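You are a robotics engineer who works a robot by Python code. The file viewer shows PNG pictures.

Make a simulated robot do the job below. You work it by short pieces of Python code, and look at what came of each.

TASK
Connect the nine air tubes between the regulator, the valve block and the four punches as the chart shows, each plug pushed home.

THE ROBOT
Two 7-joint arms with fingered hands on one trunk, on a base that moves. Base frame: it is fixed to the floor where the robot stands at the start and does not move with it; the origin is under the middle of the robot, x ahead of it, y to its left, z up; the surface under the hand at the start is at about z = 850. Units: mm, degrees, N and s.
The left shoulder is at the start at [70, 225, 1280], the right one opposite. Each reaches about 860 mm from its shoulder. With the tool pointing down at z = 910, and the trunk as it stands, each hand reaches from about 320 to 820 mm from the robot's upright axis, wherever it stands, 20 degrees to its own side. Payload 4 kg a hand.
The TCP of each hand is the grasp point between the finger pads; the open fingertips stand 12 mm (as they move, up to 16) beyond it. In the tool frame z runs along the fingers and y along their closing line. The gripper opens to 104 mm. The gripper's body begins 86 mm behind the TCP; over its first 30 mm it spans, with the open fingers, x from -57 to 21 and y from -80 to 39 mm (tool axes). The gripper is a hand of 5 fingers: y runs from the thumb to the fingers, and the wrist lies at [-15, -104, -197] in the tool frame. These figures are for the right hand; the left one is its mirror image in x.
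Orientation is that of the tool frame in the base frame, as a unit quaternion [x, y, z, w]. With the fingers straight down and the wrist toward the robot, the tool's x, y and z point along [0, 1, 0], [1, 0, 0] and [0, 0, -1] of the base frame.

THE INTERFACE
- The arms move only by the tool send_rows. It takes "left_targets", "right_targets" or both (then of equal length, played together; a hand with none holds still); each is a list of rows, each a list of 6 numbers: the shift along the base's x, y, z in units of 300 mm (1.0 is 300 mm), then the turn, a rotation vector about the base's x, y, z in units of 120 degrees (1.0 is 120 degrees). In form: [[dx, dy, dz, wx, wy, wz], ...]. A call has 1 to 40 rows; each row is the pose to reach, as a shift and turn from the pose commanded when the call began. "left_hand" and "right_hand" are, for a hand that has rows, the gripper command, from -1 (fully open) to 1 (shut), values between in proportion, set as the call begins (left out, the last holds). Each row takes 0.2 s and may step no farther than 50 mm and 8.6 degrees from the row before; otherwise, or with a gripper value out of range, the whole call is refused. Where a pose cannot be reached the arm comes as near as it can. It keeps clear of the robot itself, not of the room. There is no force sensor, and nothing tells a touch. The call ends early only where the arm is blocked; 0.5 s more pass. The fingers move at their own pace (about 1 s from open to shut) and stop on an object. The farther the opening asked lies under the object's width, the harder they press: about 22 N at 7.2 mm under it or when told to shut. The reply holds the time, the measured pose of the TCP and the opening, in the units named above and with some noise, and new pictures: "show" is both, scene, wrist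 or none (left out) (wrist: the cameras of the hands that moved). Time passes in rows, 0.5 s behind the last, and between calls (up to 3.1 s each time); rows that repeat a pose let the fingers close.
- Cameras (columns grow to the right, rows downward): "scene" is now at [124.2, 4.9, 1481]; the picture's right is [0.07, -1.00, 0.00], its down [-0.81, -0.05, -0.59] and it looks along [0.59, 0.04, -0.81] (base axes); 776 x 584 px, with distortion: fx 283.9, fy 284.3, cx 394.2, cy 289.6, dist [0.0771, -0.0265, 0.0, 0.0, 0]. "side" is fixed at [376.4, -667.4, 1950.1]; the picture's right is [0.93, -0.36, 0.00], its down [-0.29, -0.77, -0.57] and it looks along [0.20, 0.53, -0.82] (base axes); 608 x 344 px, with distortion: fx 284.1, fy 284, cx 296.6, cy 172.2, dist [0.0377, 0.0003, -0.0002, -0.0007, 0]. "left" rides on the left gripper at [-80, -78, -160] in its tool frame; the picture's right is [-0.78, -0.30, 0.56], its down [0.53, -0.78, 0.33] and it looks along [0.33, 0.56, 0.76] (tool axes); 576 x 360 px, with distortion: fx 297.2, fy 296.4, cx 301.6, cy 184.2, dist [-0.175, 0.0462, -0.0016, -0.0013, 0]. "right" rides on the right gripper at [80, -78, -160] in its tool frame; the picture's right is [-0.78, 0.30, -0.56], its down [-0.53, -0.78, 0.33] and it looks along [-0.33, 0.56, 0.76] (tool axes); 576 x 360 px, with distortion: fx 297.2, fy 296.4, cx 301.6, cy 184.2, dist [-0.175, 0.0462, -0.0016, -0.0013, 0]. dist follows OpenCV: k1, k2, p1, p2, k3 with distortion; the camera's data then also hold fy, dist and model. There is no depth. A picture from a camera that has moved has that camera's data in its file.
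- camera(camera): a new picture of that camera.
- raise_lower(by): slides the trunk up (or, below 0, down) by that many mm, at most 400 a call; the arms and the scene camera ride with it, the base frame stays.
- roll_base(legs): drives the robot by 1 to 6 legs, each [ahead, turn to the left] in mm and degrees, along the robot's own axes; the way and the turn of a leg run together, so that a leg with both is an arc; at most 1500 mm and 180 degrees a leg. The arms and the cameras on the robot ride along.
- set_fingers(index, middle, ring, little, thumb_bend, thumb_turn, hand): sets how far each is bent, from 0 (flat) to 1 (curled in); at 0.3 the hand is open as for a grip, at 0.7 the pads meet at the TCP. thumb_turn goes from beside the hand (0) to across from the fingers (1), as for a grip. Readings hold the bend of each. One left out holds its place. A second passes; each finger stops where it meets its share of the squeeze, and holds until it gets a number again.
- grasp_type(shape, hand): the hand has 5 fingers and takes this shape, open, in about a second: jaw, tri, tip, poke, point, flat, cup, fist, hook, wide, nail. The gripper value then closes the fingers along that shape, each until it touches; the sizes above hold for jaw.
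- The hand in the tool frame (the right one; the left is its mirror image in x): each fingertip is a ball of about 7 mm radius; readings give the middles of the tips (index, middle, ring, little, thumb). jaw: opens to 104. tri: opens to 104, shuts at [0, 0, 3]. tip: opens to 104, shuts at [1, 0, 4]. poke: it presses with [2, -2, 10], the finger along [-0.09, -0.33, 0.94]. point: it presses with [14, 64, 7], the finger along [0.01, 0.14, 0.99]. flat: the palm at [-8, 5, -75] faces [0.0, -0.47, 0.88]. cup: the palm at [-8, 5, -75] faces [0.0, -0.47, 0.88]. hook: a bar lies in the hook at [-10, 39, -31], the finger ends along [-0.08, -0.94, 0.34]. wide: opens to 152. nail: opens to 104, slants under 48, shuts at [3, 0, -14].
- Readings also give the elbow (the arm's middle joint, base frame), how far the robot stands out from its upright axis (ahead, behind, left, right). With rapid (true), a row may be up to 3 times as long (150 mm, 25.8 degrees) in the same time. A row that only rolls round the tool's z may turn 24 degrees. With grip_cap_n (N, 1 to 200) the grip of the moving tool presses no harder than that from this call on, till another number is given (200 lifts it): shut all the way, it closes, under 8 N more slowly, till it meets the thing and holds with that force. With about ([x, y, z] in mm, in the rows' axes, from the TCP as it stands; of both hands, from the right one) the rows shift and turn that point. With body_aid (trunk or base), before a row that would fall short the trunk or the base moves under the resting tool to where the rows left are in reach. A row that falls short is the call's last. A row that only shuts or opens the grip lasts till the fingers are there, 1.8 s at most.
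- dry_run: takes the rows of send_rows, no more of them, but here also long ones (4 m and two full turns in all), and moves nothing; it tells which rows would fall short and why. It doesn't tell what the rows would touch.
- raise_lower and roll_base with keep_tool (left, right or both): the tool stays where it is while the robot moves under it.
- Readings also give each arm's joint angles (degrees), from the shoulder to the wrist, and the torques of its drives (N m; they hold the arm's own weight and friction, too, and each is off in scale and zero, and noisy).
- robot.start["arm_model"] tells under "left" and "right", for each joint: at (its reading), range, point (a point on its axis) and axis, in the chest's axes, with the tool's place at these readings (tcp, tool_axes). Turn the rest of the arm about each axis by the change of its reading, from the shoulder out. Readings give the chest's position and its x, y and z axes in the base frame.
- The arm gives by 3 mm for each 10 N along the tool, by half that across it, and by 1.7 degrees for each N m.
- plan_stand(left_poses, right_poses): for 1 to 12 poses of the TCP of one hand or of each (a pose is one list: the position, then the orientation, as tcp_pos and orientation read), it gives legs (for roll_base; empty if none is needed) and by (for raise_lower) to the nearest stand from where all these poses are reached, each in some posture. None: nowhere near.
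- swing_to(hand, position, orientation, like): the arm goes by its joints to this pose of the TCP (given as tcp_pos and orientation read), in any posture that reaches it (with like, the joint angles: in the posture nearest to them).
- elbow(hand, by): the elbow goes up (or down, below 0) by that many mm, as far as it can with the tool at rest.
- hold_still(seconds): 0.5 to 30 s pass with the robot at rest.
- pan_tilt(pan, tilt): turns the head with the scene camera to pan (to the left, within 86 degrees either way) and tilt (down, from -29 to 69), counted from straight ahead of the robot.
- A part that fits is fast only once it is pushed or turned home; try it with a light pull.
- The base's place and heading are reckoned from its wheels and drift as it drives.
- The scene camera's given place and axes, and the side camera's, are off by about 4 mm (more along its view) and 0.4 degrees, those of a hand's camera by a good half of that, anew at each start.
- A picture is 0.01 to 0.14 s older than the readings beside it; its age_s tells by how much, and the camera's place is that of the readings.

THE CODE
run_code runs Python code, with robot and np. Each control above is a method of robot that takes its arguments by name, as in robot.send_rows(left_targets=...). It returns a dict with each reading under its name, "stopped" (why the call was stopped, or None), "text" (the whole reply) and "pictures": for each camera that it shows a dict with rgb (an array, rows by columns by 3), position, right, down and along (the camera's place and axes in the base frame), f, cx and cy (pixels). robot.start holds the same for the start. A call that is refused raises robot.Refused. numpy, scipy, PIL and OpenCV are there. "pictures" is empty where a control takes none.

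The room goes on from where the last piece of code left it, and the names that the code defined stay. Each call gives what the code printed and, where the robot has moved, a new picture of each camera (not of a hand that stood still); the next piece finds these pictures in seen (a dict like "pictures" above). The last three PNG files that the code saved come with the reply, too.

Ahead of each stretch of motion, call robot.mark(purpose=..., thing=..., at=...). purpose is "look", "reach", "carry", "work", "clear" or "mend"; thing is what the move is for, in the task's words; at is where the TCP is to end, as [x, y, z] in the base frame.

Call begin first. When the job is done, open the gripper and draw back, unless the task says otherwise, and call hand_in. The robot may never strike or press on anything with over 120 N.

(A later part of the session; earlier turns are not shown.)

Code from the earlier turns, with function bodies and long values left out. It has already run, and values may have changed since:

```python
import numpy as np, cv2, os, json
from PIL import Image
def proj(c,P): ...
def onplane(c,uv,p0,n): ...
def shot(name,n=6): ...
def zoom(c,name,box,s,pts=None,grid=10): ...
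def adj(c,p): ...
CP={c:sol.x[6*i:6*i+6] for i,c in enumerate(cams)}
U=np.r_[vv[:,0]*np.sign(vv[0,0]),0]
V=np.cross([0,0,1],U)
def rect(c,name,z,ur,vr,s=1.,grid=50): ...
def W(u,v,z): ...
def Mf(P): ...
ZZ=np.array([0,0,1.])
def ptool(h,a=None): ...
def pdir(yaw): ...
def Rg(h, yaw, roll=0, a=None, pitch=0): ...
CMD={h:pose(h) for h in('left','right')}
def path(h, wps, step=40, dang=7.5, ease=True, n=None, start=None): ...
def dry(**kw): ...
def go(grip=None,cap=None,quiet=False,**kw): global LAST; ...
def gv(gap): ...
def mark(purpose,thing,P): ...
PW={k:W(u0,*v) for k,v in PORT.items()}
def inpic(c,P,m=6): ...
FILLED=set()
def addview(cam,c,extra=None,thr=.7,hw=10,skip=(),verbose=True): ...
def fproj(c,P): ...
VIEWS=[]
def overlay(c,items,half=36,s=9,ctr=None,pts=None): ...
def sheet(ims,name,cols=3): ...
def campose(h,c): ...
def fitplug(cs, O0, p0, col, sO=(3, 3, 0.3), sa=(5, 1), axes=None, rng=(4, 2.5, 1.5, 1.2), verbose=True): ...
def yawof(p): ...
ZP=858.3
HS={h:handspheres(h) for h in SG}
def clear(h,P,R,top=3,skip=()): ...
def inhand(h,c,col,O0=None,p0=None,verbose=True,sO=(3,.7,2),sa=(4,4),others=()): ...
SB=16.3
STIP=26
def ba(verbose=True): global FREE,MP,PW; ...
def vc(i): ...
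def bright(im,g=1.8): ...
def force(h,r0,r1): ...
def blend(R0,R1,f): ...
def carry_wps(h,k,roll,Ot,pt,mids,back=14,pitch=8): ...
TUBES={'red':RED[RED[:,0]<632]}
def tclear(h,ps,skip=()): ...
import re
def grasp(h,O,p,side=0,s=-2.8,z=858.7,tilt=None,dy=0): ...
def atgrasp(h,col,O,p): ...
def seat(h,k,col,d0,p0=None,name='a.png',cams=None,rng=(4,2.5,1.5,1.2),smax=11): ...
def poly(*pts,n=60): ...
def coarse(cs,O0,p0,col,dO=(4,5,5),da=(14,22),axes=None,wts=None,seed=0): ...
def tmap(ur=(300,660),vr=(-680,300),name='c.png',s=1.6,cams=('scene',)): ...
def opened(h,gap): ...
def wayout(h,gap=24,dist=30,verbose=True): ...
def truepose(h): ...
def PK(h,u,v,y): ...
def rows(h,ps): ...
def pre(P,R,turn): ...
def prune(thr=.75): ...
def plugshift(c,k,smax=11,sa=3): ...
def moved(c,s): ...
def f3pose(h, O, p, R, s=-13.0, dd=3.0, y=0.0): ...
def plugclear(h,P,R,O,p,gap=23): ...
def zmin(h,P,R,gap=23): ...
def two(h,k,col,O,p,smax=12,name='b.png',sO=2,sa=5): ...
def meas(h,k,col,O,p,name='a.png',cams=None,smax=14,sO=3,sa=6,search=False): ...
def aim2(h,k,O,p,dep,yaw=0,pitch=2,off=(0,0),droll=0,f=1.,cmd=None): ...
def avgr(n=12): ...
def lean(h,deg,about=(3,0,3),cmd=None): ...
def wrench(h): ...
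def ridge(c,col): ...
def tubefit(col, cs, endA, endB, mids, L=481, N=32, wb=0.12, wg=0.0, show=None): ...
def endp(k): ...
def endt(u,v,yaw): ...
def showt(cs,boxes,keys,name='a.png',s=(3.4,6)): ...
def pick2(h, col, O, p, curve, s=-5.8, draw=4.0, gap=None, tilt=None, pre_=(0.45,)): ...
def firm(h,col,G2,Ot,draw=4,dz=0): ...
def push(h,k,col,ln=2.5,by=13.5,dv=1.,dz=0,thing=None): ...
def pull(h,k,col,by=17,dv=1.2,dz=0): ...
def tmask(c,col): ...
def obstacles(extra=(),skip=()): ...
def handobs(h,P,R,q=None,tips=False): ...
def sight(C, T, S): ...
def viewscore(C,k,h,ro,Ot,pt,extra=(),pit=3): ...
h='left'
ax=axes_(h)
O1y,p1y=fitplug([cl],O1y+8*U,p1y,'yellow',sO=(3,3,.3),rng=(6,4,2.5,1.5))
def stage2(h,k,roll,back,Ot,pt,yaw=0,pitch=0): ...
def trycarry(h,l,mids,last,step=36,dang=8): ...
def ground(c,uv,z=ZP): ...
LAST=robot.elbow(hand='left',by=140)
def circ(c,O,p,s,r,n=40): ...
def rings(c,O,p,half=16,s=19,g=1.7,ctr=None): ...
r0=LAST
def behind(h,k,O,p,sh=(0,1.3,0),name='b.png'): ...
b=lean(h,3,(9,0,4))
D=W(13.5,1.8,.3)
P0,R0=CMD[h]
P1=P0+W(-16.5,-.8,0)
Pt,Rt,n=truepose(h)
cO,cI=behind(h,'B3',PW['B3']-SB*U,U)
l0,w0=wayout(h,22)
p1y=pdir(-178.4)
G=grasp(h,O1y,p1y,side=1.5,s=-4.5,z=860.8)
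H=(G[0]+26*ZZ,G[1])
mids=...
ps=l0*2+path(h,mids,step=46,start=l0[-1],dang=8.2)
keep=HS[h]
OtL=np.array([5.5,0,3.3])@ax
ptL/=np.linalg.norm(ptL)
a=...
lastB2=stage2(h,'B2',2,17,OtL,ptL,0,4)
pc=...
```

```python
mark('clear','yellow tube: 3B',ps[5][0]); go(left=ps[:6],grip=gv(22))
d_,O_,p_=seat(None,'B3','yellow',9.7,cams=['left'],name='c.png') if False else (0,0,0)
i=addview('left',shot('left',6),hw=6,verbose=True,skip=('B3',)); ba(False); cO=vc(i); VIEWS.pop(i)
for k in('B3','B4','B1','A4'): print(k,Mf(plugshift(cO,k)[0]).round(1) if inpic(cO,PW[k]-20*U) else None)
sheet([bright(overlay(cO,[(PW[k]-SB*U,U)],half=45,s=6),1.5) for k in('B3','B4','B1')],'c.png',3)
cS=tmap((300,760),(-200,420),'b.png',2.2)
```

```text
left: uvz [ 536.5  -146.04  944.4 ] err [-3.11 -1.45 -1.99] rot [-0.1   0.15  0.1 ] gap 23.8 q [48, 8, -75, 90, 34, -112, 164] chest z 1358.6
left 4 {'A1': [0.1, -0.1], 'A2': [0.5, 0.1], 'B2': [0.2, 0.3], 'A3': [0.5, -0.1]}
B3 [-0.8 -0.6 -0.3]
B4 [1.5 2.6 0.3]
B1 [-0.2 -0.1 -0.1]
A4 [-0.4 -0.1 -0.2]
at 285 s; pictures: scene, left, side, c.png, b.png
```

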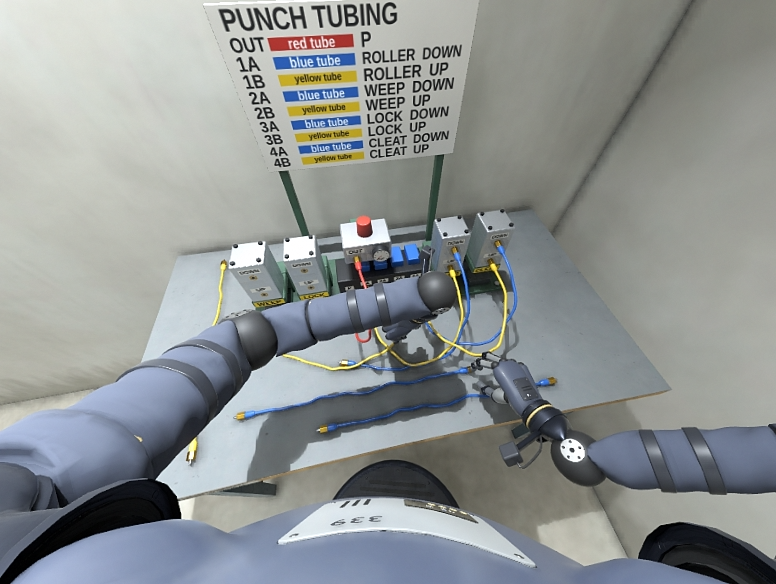

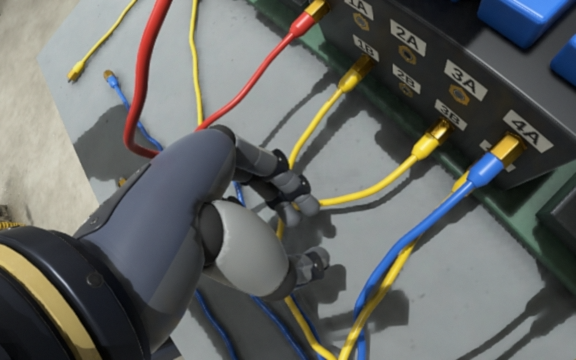

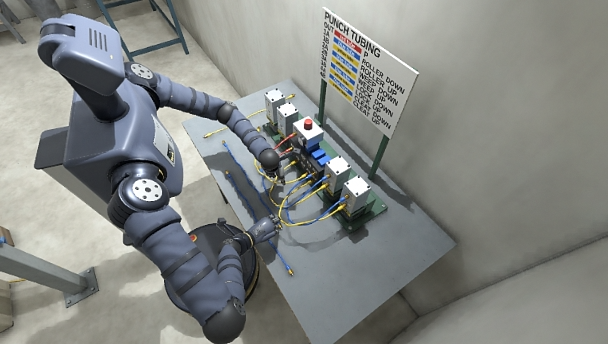

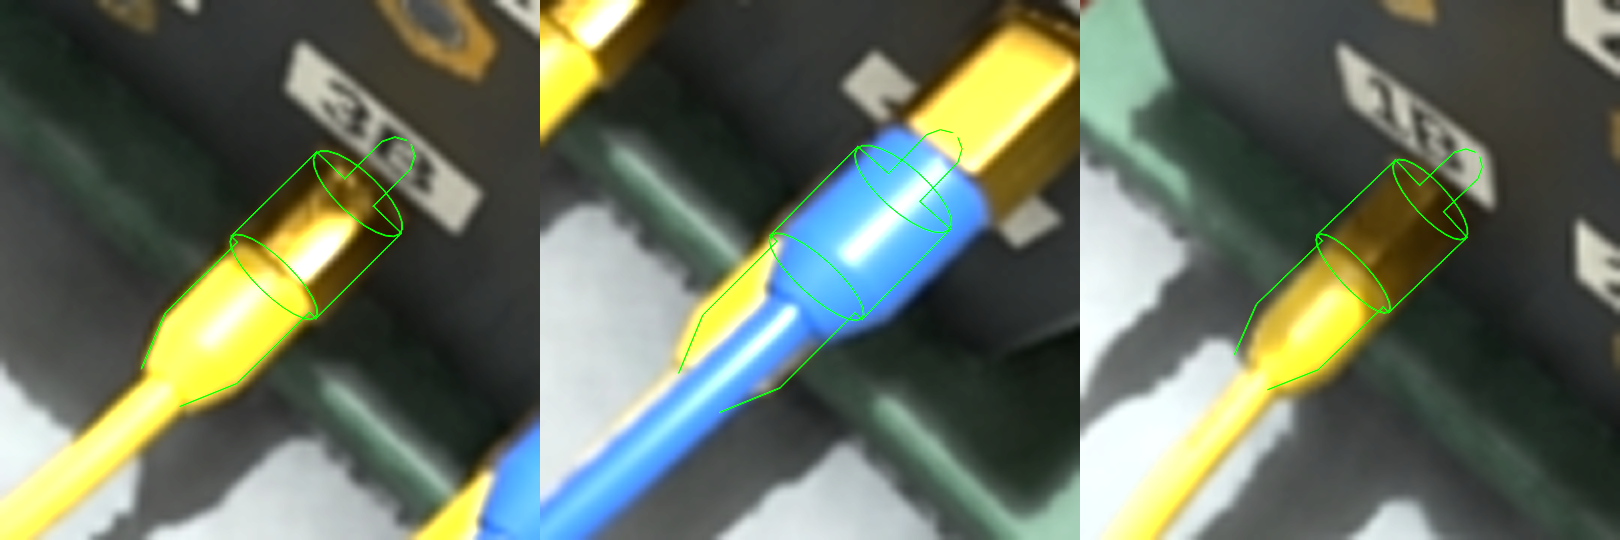

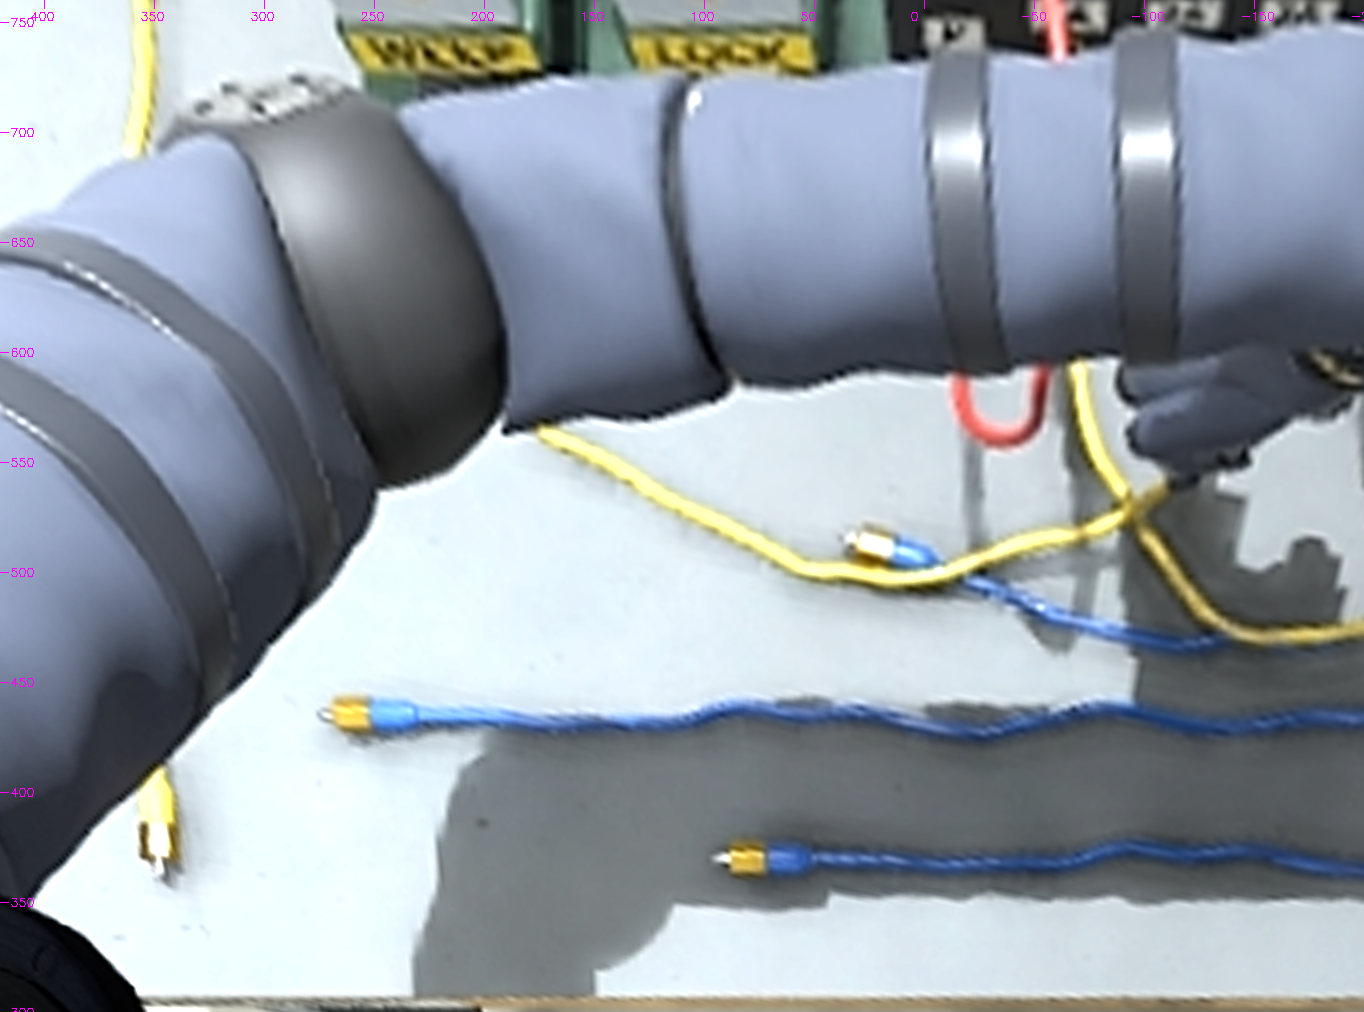

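```python
print(dry(left=ps[6:])[:100].split('\n')[0]); mark('reach','yellow tube: 2B to WEEP UP',H[0]); go(left=ps[6:],grip=gv(20))
O,p=atgrasp(h,'yellow',O1y,p1y); print(LAST['left_fingertips'],Mf(LAST['left_elbow']))
cS=tmap((300,800),(-300,420),'b.png',2.2)
```

```text
every row is in reach
left: uvz [390.63 346.08 885.6 ] err [-2.5   0.92 -1.2 ] rot [-0.   -0.33  0.19] gap 20.4 q [58, 94, -120, 99, 151, -37, -124] chest z 1359.6
plug [386.06 346.97 858.23] yaw -177.9 in hand [ 3.84 -1.95 25.56] [ 0.41 -0.48] tips z [np.float64(880.6), np.float64(879.4), np.float64(880.6)]
[[-7.6, 16.8, 4.3], [8.9, 16.6, 3.8], [25.2, -6.1, -55.6], [35.5, -7.8, -61.1], [-0.3, -17.0, 3.0]] [ 287.56  504.61 1355.1 ]
at 290 s; pictures: scene, left, side, a.png, b.png
```

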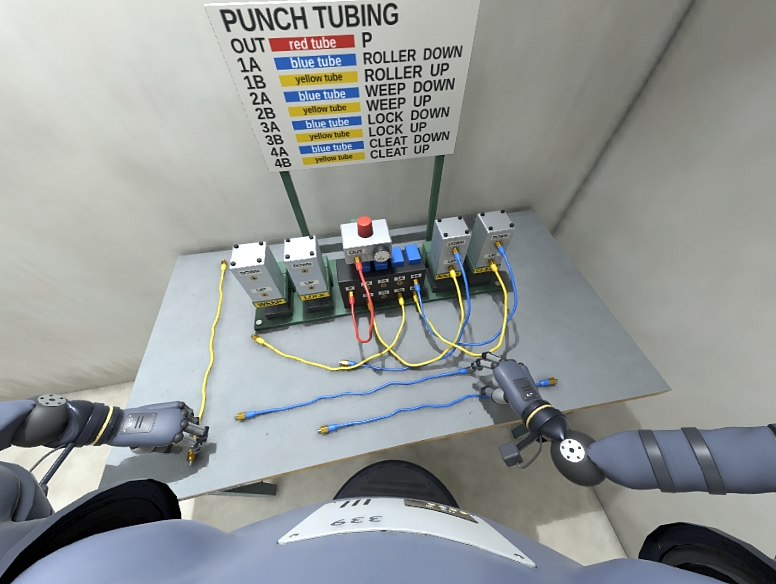

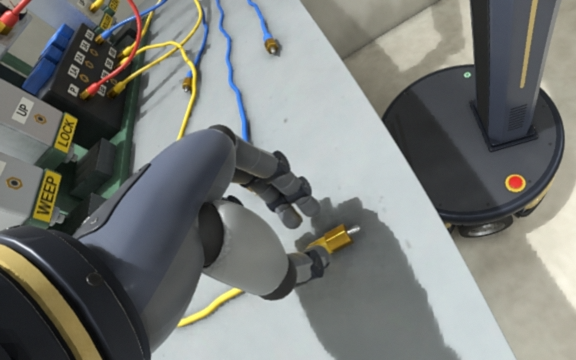

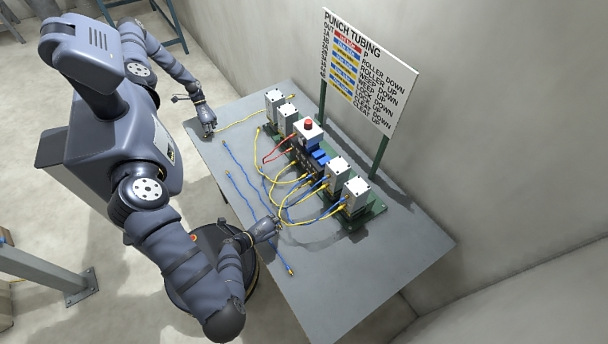

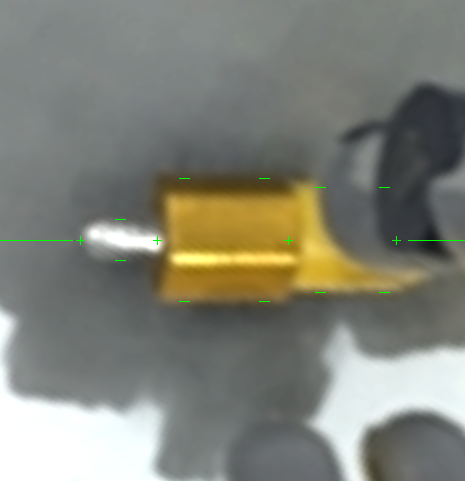

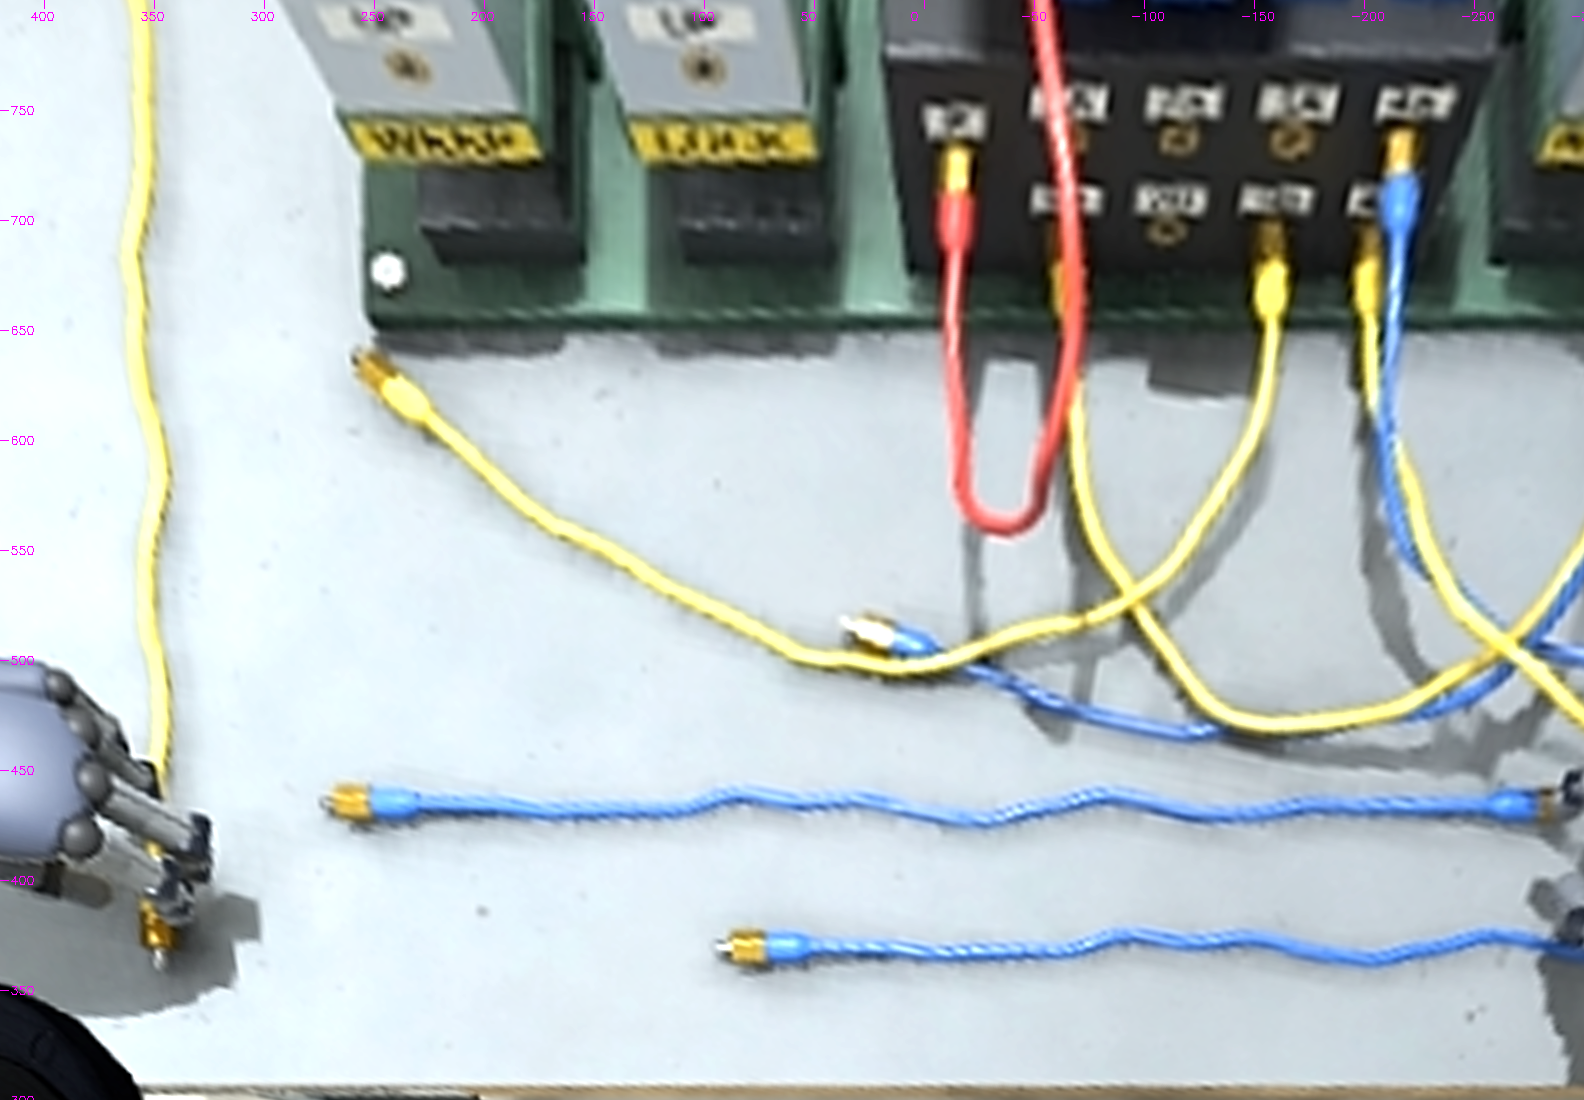

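```python
TUBES['y2']=poly([632,-150,899],[590,-148,893],[555,-130,886],[525,-95,881],[508,-50,872],[497,10,860],[503,55,855],[560,165,855],[610,225,858])
Oy,py=O-.7*p,p; Gs=grasp(h,Oy,py,side=-6,s=-4.6,z=861); l=[(Gs[0]+7*ZZ,Gs[1]),(Gs[0]+17*ZZ,Gs[1])]
MB2=[[(398,315,905,-166,0,0),(430,200,920,-132,2,0),(425,50,925,-98,4,2),(428,-75,934,-60,6,3),(505,-130,932,-24,4,5),(590,-111,910,-3,2,5)],
     [(410,315,905,-168,0,0),(450,200,925,-135,5,0),(435,50,930,-95,8,2),(432,-75,936,-55,10,3),(505,-130,932,-22,6,5),(590,-111,910,-3,2,5)],
     [(410,315,905,-170,0,0),(470,200,925,-145,5,0),(445,50,930,-105,8,2),(432,-75,936,-62,10,3),(505,-130,932,-24,6,5),(590,-111,910,-3,2,5)]]
for m in MB2:
    pc=l+path(h,carry_wps(h,'B2',0,OtL,ptL,m,0,0)[:-1]+[lastB2],step=38,start=l[-1],dang=8)
    print(len(pc),{k:v for k,v in tclear(h,pc).items() if v[0]<30},dry(left=[Gs]+pc+[stage2(h,'B2',2,-22,OtL,ptL,0,8)])[:260].split('\n')[0])
```

```text
27 {'red': (10, 26), 'y3': (15, 26), 'y2': (15, 26)} left hand would fall short: row 11, 12, 13, 14, 15, 16, 17, 18, 19, 20, 21, 22, 23, 24, 25, 26, 27, 28, 29 (row 11: joint 1 at its end (1 is at the shoulder); short by 35.0 mm and 8.0 degrees; another posture of the arm reaches the last pose; with body_aid the
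27 {'red': (10, 26), 'y3': (15, 26), 'y2': (15, 26)} left hand would fall short: row 24, 25 (row 24: joint 6, 7 at its end (1 is at the shoulder); short by 25.0 mm and 8.0 degrees; another posture of the arm reaches the last pose; with body_aid the robot looks for a place from which the rows are in reach)
28 {'red': (10, 27), 'y3': (15, 27), 'y2': (15, 27)} left hand would fall short: row 25 (row 25: joint 6, 7 at its end (1 is at the shoulder); short by 11.0 mm and 4.0 degrees; another posture of the arm reaches the last pose; with body_aid the robot looks for a place from which the rows are in reach)
at 290 s; pictures: scene, side
```

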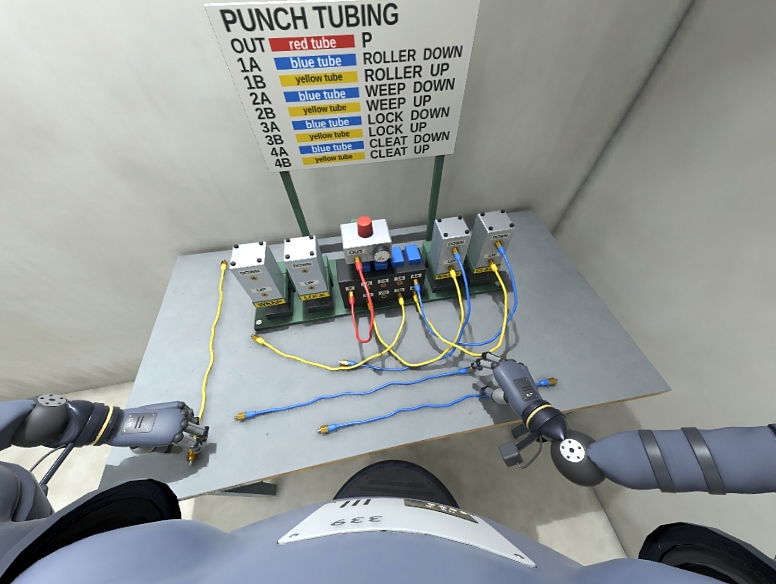

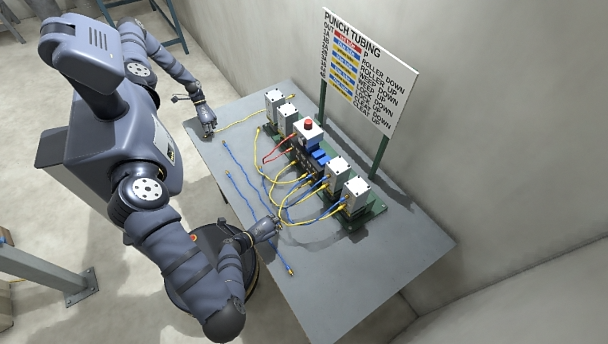

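```python
mark('reach','yellow tube: 2B to WEEP UP',grasp(h,Oy,py,side=-10,s=-5,z=861)[0])
G2,Ot,pt=pick2(h,'yellow',Oy,py,[(-.5,869),(-4,864.5),(-7,861.2)],s=-5.2,draw=3.5)
```

```text
left: uvz [391.8  352.58 862.8 ] err [-0.62 -1.7   1.6 ] rot [-0.02 -0.44 -0.38] gap 20.7 q [56, 90, -123, 94, 159, -37, -132] chest z 1359.8
left: uvz [392.4  355.72 861.9 ] err [ 0.12 -2.05  0.76] rot [-0.01 -0.44 -0.26] gap 7.1 q [56, 90, -123, 94, 160, -37, -133] chest z 1359.7
[0.66, 0.67, 0.96, 0.97, 0.67, 1.0] [[-8.6, 10.5, 4.9], [8.5, 12.3, 3.1], [25.1, -7.1, -57.1], [35.6, -7.6, -62.9], [-0.6, -11.7, 3.2]]
plug [388.14 357.03 857.37] yaw 176.8 pitch -1.0 x [ 0.61  0.8   0.09 -4.94  0.55  0.14] sd [0.2  0.25 0.49 0.67 0.9 ] n [28] cost 17.4
left in hand (p,y,d): joint [4.81 0.8  3.59] dir deg [-4.92  0.55] | index [ 9.07 10.5   3.97] middle [-8.13 12.3   3.97] thumb [  0.93 -11.7    3.12]
at 292 s; pictures: scene, left, side, a.png
```

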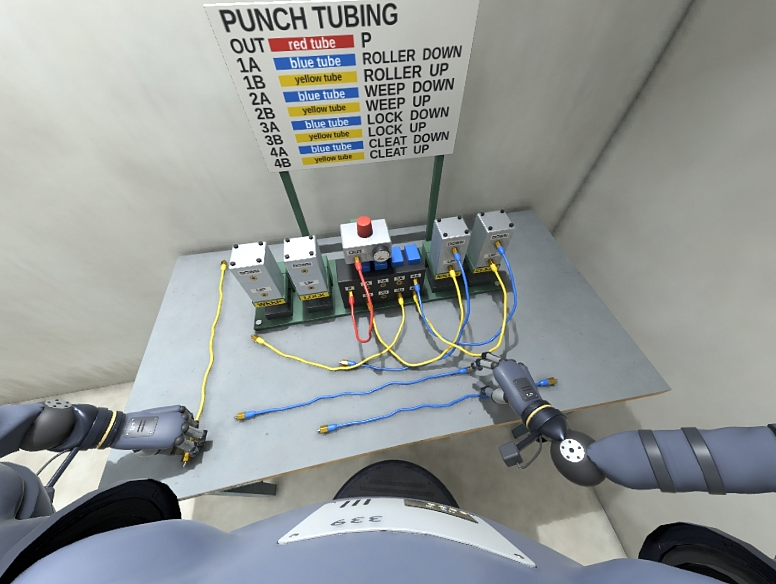

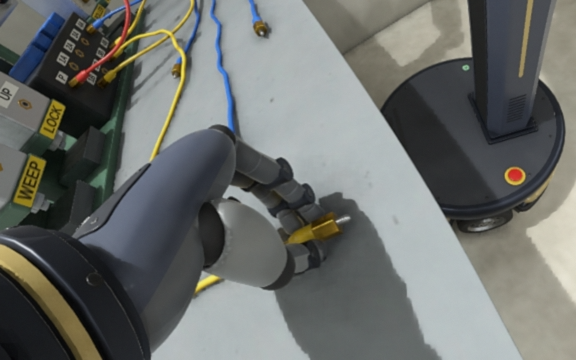

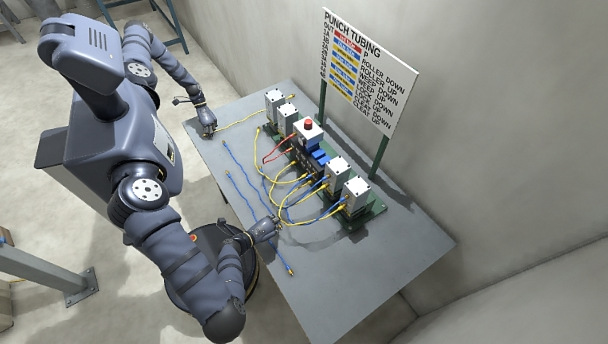

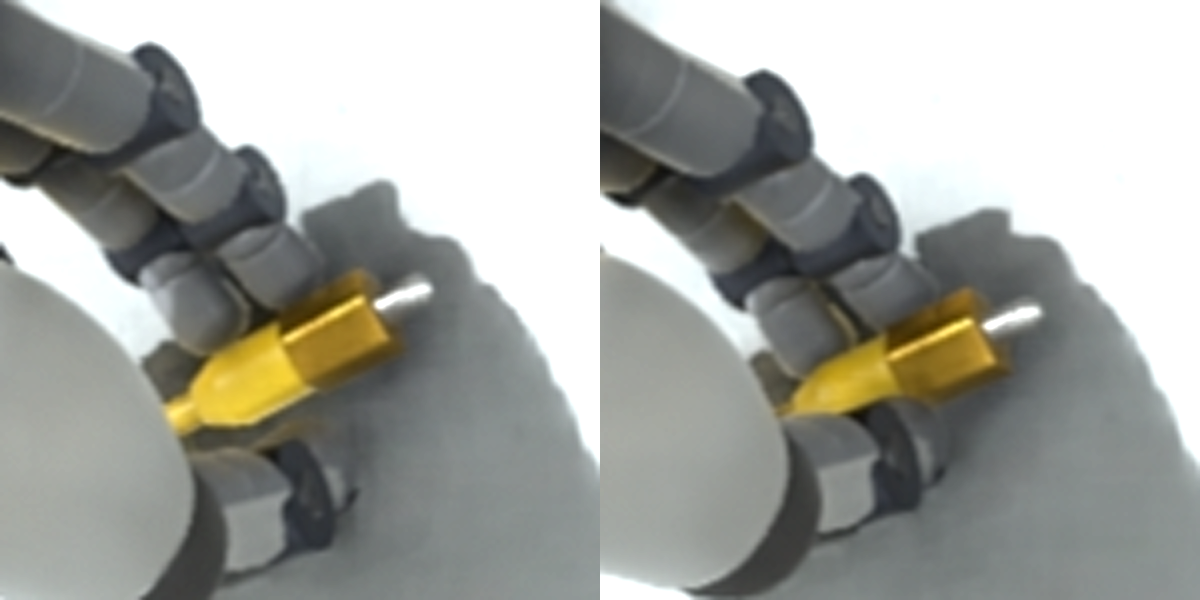

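```python
Ot=np.array([5.3,.2,2.8])@ax; pt=np.array([1,-.085,-.04])@ax; pt/=np.linalg.norm(pt); last=stage2(h,'B2',3,17,Ot,pt,0,5); l=[(G2[0]+7*ZZ,G2[1]),(G2[0]+17*ZZ,G2[1])]
def mk(m,step=36): return l+path(h,carry_wps(h,'B2',0,Ot,pt,m,0,0)[:-1]+[last],step=step,start=l[-1],dang=8)
def tst(ps):
    t=dry(left=ps+[stage2(h,'B2',3,-22,Ot,pt,0,8)]); m=re.search(r'\(row (\d+): ([^;]*); short by ([\d.]+)',t); return 'ok' if t.startswith('every') else (m.group(1),m.group(2)[:22],m.group(3))
cands=[]
for u2,y2 in((450,-135),(475,-145),(490,-135)):
  for tail in([(432,-75,930,-60,10,6),(500,-135,922,-32,10,10),(575,-119,911,-10,5,9)],[(435,-80,930,-62,10,8),(510,-135,920,-35,8,14),(580,-118,910,-12,4,12)]):
    m=[(410,320,905,-170,0,0),(u2,200,925,y2,5,0),(440,50,930,-100,8,2)]+tail; ps=mk(m); cands.append((m,ps))
    print(u2,y2,len(ps),{k:v for k,v in tclear(h,ps).items() if v[0]<30},min(clear(h,*q)[0] for q in ps),tst(ps))
```

```text
450 -135 27 {'red': (10, 26), 'y3': (14, 26), 'y2': (14, 24)} (6.2, 'plugB1', 22) ok
450 -135 27 {'red': (10, 26), 'y3': (14, 26), 'y2': (14, 24)} (6.2, 'plugB1', 22) ok
475 -145 28 {'red': (10, 27), 'y3': (14, 27), 'y2': (14, 25)} (6.2, 'plugB1', 22) ok
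475 -145 28 {'red': (10, 27), 'y3': (14, 27), 'y2': (14, 25)} (6.2, 'plugB1', 22) ok
490 -135 27 {'red': (10, 26), 'y3': (14, 26), 'y2': (14, 24)} (6.2, 'plugB1', 22) ok
490 -135 27 {'red': (10, 26), 'y3': (14, 26), 'y2': (14, 24)} (6.2, 'plugB1', 22) ok
at 292 s; pictures: scene, side
```

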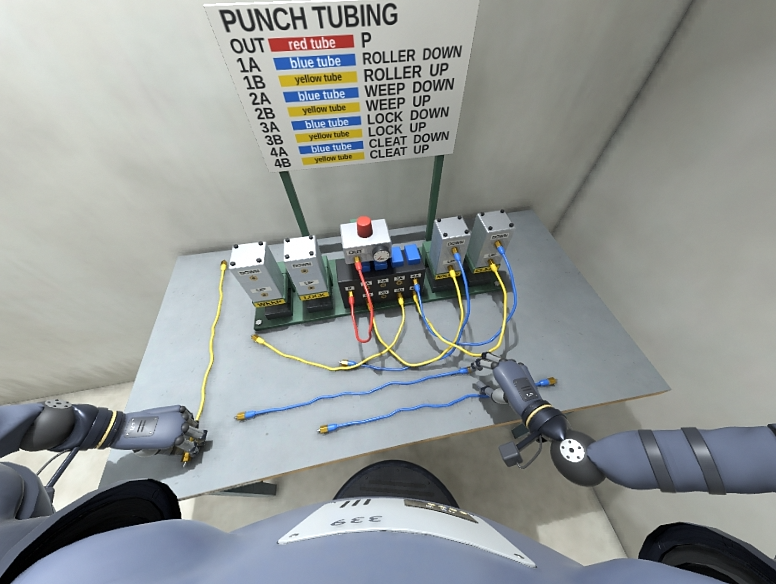

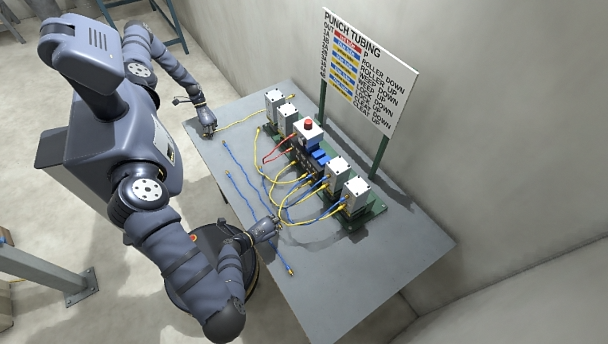

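```python
cc=shot('right',10); i=addview('right',cc,hw=5); ba(False); cv=vc(i); VIEWS.pop(i); c0=adj(cc,CP['right'])
X=onplane(c0,proj(cv,PW['B2']),PW['B2'],U)[0]; SHR=Mf(X-PW['B2']); print('right view shift',SHR)
ps=cands[2][1]; k=next(i for i,q in enumerate(ps) if Mf(q[0])[1]<-40); mark('carry','yellow tube: 2B to WEEP UP',last[0]); go(left=ps[:k+1]); print(LAST['left_fingertips'])
t=tst(ps[k+1:]); print(t)
if t=='ok' and LAST['left_finger_gap']>4:
    go(left=ps[k+1:]); print(LAST['left_fingertips']); r0=LAST
    cRr=shot('right',12); cR=moved(adj(cRr,CP['right']),W(*SHR)); cLr=shot('left',8); cL=adj(cLr,CP['left']); P,R=campose(h,cLr)
    for kk in('B1','B3','P'): print(kk,[Mf(plugshift(c,kk)[0]).round(1) if inpic(c,PW[kk]-20*U) else None for c in(cR,cL)])
    ims=[]; cand=[]
    for dd,da in((4,-3),(2.5,-3),(1,-3)):
        p0=R@(np.array([1,-.08,np.tan(np.radians(da))])@ax); p0/=np.linalg.norm(p0)
        Oq,pq=fitplug([cL],P+R@(np.array([5.5+(3-dd)*.48,.2-(3-dd)*.5,dd])@ax),p0,'yellow',sO=(2,2,.1),sa=(5,.2),axes=ax@R.T,verbose=False); cand.append((Oq,pq))
        print(dd,da,'in hand',ax@R.T@(Oq-P),np.degrees(ax@R.T@pq)[1:].round(1),'tip',Mf(Oq+pq*STIP-PW['B2']),'yaw %.1f pitch %.1f'%(yawof(pq),np.degrees(np.arcsin(pq[2])))); ims.append(rings(cR,Oq,pq,ctr=cand[0][0]-6*cand[0][1]))
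    sheet(ims+[rings(cR,PW['B3']-SB*U,U),np.ascontiguousarray(bright(overlay(cL,[cand[1]],half=50,s=6,pts=[PW['B2']]),1.6))],'a.png',3)
```

```text
right 4 {'A1': [-0.2, -0.3], 'A2': [-0.1, -0.2], 'B2': [-0.2, -0.1], 'A3': [0.0, -0.1]}
right view shift [-0.   -0.12 -0.12]
left: uvz [427.12 -51.26 931.6 ] err [-0.96 -0.93 -1.05] rot [-0.06 -0.23 -0.24] gap 2.4 q [26, 25, -76, 124, 3, -111, 118] chest z 1359.5
[[-9.9, 9.1, 4.9], [8.6, 11.5, 5.3], [24.8, -3.7, -66.8], [37.2, -4.0, -71.6], [3.8, -10.7, 2.4]]
ok
at 297 s; pictures: scene, left, side
```

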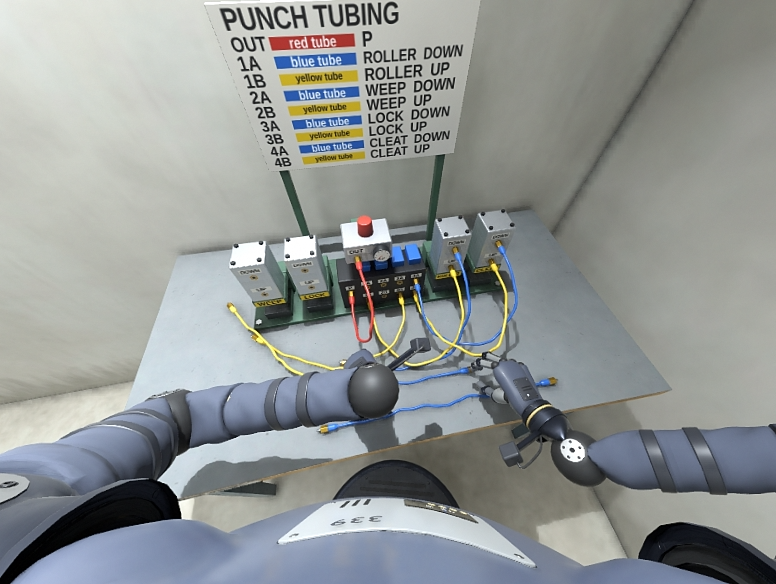

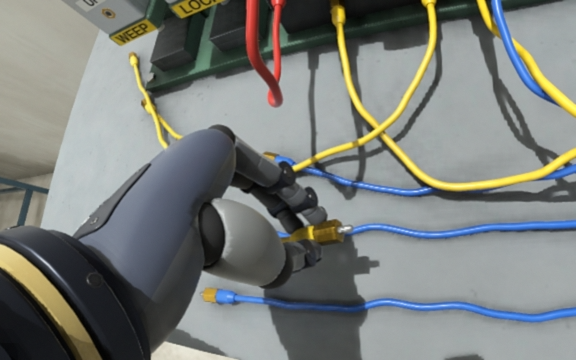

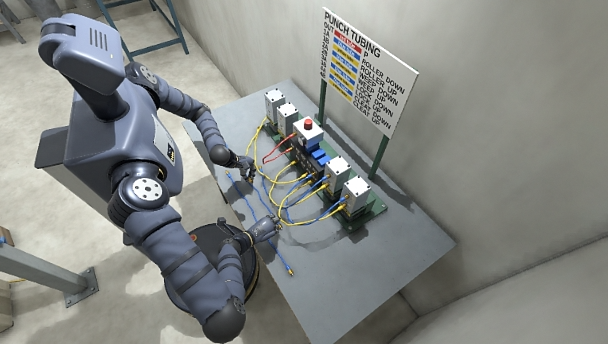

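```python
c1=shot(h,6); cl=adj(c1,CP[h]); P,R=campose(h,c1); cR=moved(adj(shot('right',10),CP['right']),W(*SHR))
O,p=coarse([cl],P+R@Ot,R@pt,'yellow',(4,4,1),(20,3),ax@R.T); Ot2,pt2,O,p=inhand(h,c1,'yellow',R.T@(O-P),R.T@p,sO=(3,3,.5),sa=(8,2))
print(inpic(cR,O),fproj(cR,O[None]),LAST['left_bend'])
sheet([np.ascontiguousarray(bright(overlay(cl,[(O,p)],half=50,s=7,pts=np.array([P+R@np.array(LAST[h+'_fingertips'][i]) for i in(0,1,4)])),1.6)),bright(overlay(cl,[],half=50,s=7,ctr=O),1.6)],'a.png',2)
Image.fromarray(cR['rgb']).resize((1152,720),Image.BICUBIC).save('b.png')
```

```text
plug [426.92 -59.02 927.37] yaw -83.8 pitch 7.5 x [ 0.51 -0.43  0.07 -2.16  0.3  -0.51] sd [0.21 0.24 0.49 0.87 1.64] n [29] cost 28.5
left in hand (p,y,d): joint [ 5.64 -1.22  2.93] dir deg [-19.95  -1.89] | index [10.36  9.1   3.84] middle [-8.   11.5   6.17] thumb [ -3.53 -10.7    2.78]
True [[12.8  72.02]] [0.67, 0.65, 1.0, 1.0, 0.69, 1.0]
at 297 s; pictures: a.png, b.png
```

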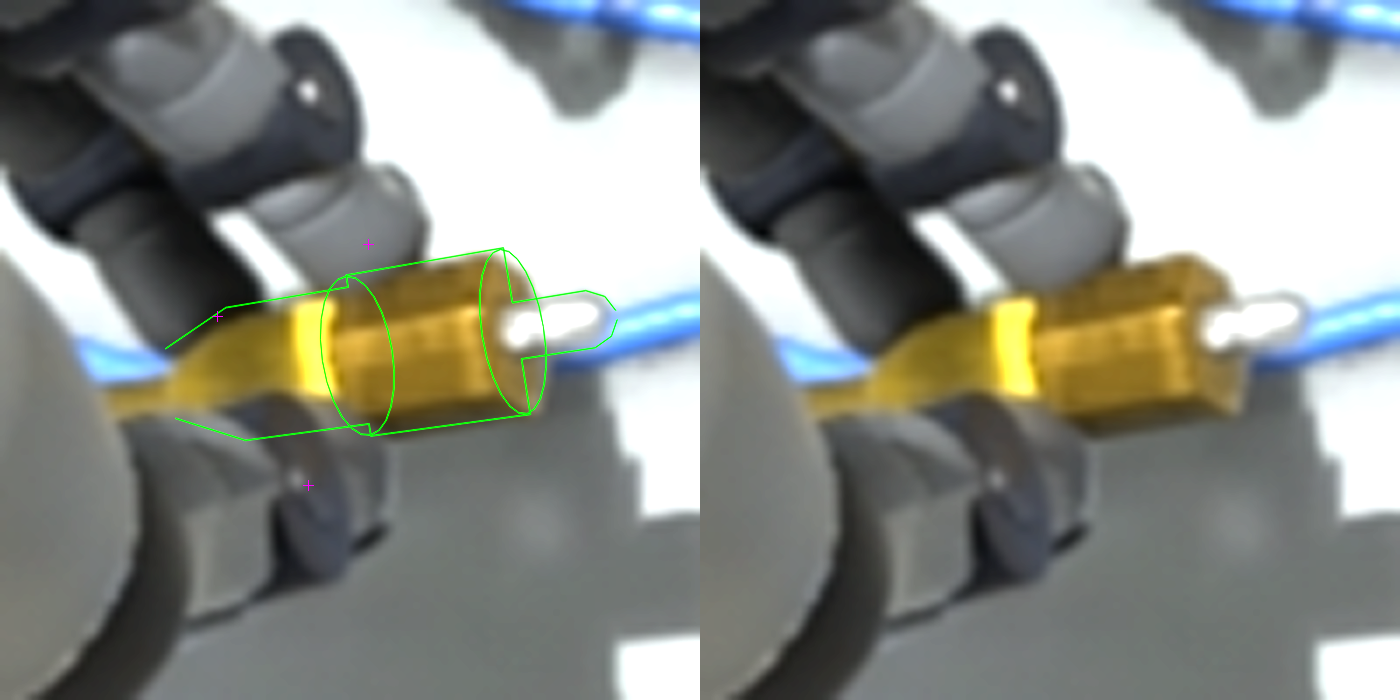

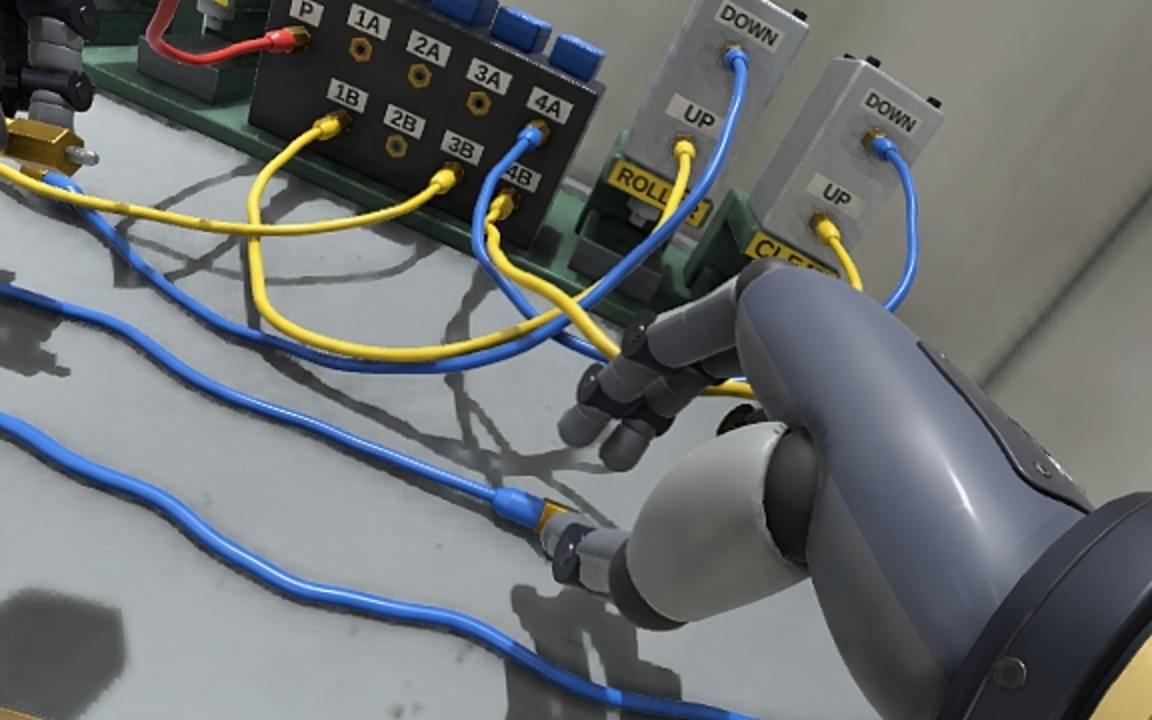

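```python
Ot2=np.array([6.3,-2,1.5])@ax; Rn=Rg(h,-70,-1); Pn=W(409,-52,0)-Rn@Ot2; Pn[2]=861.5
ps=path(h,[(Pn+14*ZZ,Rn),(Pn,Rn)],step=22); print(len(ps),dry(left=ps)[:60].split('\n')[0],tclear(h,ps))
mark('mend','yellow tube: 2B to WEEP UP',Pn); go(left=ps); go(left=[(Pn+.8*ZZ,Rn)],grip=gv(19)); print(LAST['left_fingertips'])
c1=shot(h,5); cl=adj(c1,CP[h]); P,R=campose(h,c1); O=P+R@Ot2; O[2]=ZP; O,p=coarse([cl],O,pdir(-88),'yellow',(4,4,.3),(14,.5)); O,p=atgrasp(h,'yellow',O,p); rect(cl,'b.png',854.5,(360,460),(-110,10),8,10)
```

```text
5 every row is in reach {'red': (39, 0), 'y3': (84, 3), 'bb': (41, 4), 'y4': (179, 0), 'ba': (176, 0), 'y2': (61, 4)}
left: uvz [406.72 -46.74 862.9 ] err [-1.98 -1.34  1.4 ] rot [-0.03 -0.11 -0.04] gap 2.3 q [23, 23, -89, 113, -12, -106, 120] chest z 1358.7
left: uvz [406.09 -44.96 862.4 ] err [-2.61  0.45  0.1 ] rot [ 0.12  0.06 -0.04] gap 20.5 q [23, 23, -89, 113, -12, -106, 120] chest z 1357.7
[[-9.1, 16.6, 3.2], [7.9, 17.2, 3.7], [24.1, -6.8, -54.6], [36.0, -7.5, -62.3], [-0.1, -18.2, 2.7]]
plug [406.17 -56.01 858.32] yaw -100.3 in hand [ 9.04 -3.69  2.76] [-28.94  -0.4 ] tips z [np.float64(859.1), np.float64(856.9), np.float64(858.2)]
at 300 s; pictures: scene, left, side, a.png, b.png
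```

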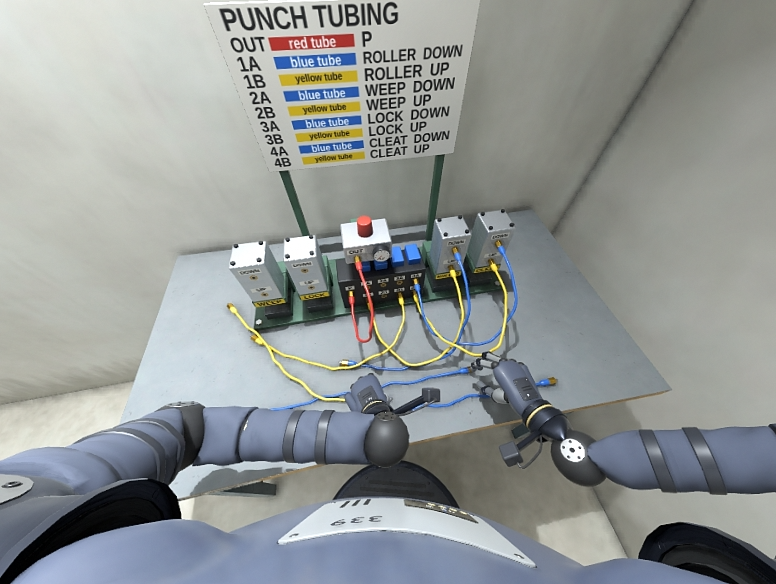

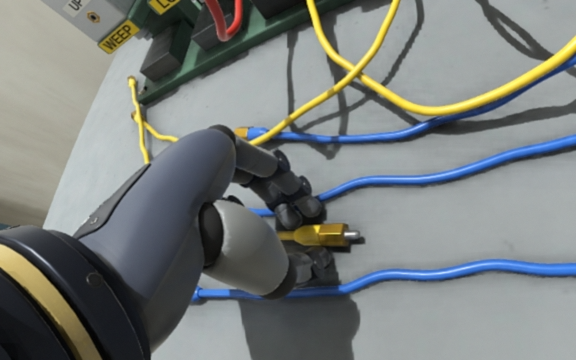

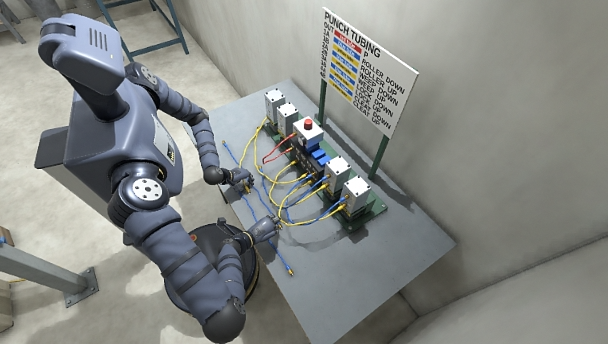

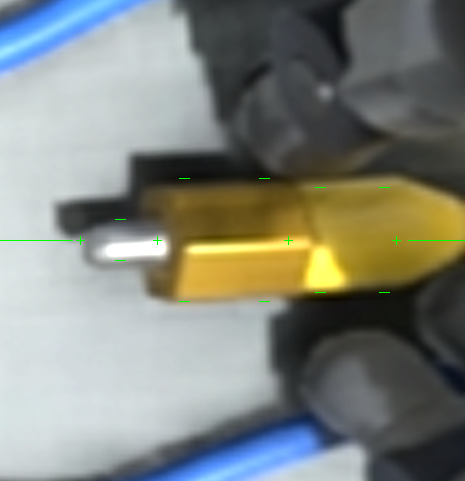

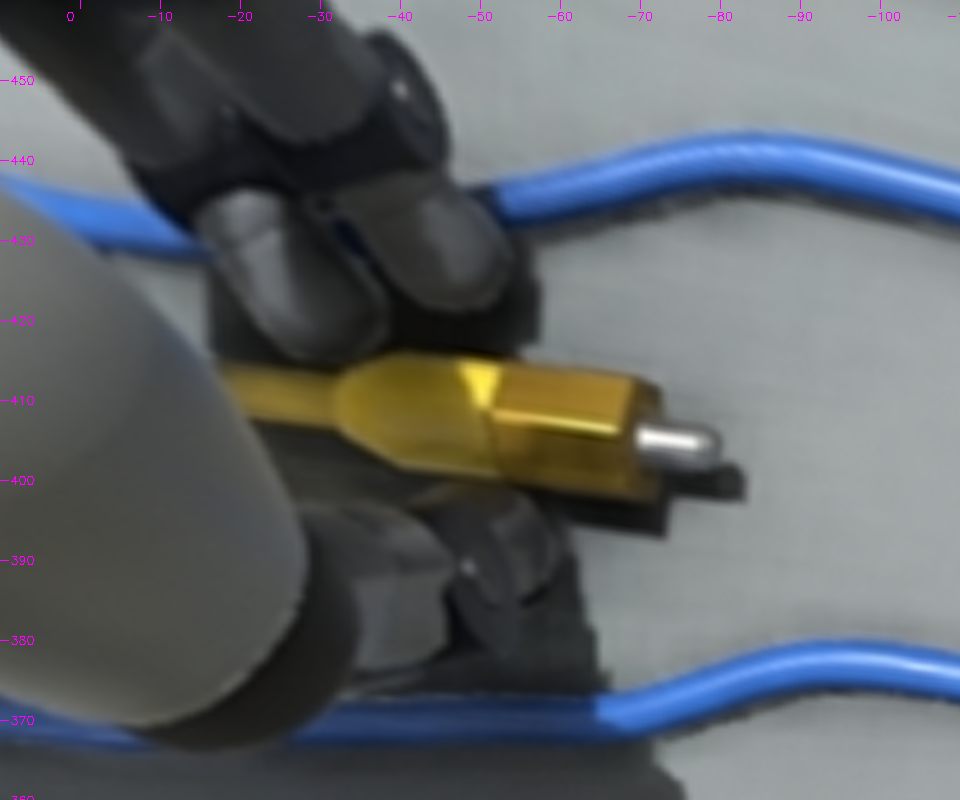

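```python
O=O-1.2*p; p=pdir(-97.5); P0,R0=CMD[h]; E=W(2,0,0)   # the arm stands 2 mm short in u here
Ga=grasp(h,O+E,p,side=-1.5,s=-3.2,z=863.5,dy=3); Gb=grasp(h,O+E,p,side=-5,s=-3.2,z=861.2,dy=3)
ps=[(P0+(Ga[0]-P0)*f+ZZ*1,blend(R0,Ga[1],f)) for f in(.33,.66,1)]+[Gb]; print(dry(left=ps)[:60].split('\n')[0])
go(left=ps); c0=shot(h,3); G2=(Gb[0]-3.5*Gb[1][:,1],Gb[1]); go(left=[G2]*3,grip=1); print(LAST['left_bend'],LAST['left_fingertips'])
c1=shot(h,5); Ot,pt,O,p=inhand(h,c1,'yellow',np.array([3,0,3.])@ax,ptool(h),sO=(3,3,.5),sa=(8,1)); sheet([bright(zoom(c,None,(240,140,390,290),4,grid=0),1.5) for c in(c0,c1)],'a.png',2)
```

```text
every row is in reach
left: uvz [401.97 -50.49 862.1 ] err [-1.83  0.05  0.9 ] rot [ 0.21 -0.23 -0.15] gap 21.0 q [29, 30, -97, 117, -12, -90, 108] chest z 1358.2
left: uvz [400.54 -50.47 862.2 ] err [ 0.22 -0.2   1.06] rot [ 0.21 -0.23  0.01] gap 10.0 q [29, 30, -97, 118, -13, -91, 108] chest z 1358.2
[0.66, 0.67, 0.96, 0.97, 0.66, 1.0] [[-9.5, 12.4, 3.8], [9.2, 11.4, 3.0], [25.0, -7.3, -58.0], [35.9, -7.6, -63.8], [0.0, -12.3, 2.7]]
plug [399.19 -54.02 857.48] yaw -103.4 pitch -0.9 x [ 0.81  0.48  0.1  -8.95  0.39 -0.3 ] sd [0.19 0.25 0.49 0.89 0.91] n [30] cost 45.5
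left in hand (p,y,d): joint [3.81 0.48 3.1 ] dir deg [-8.84  0.38] | index [ 9.85 12.4   2.79] middle [-8.84 11.4   3.95] thumb [  0.28 -12.3    2.69]
at 302 s; pictures: scene, left, side, a.png
```

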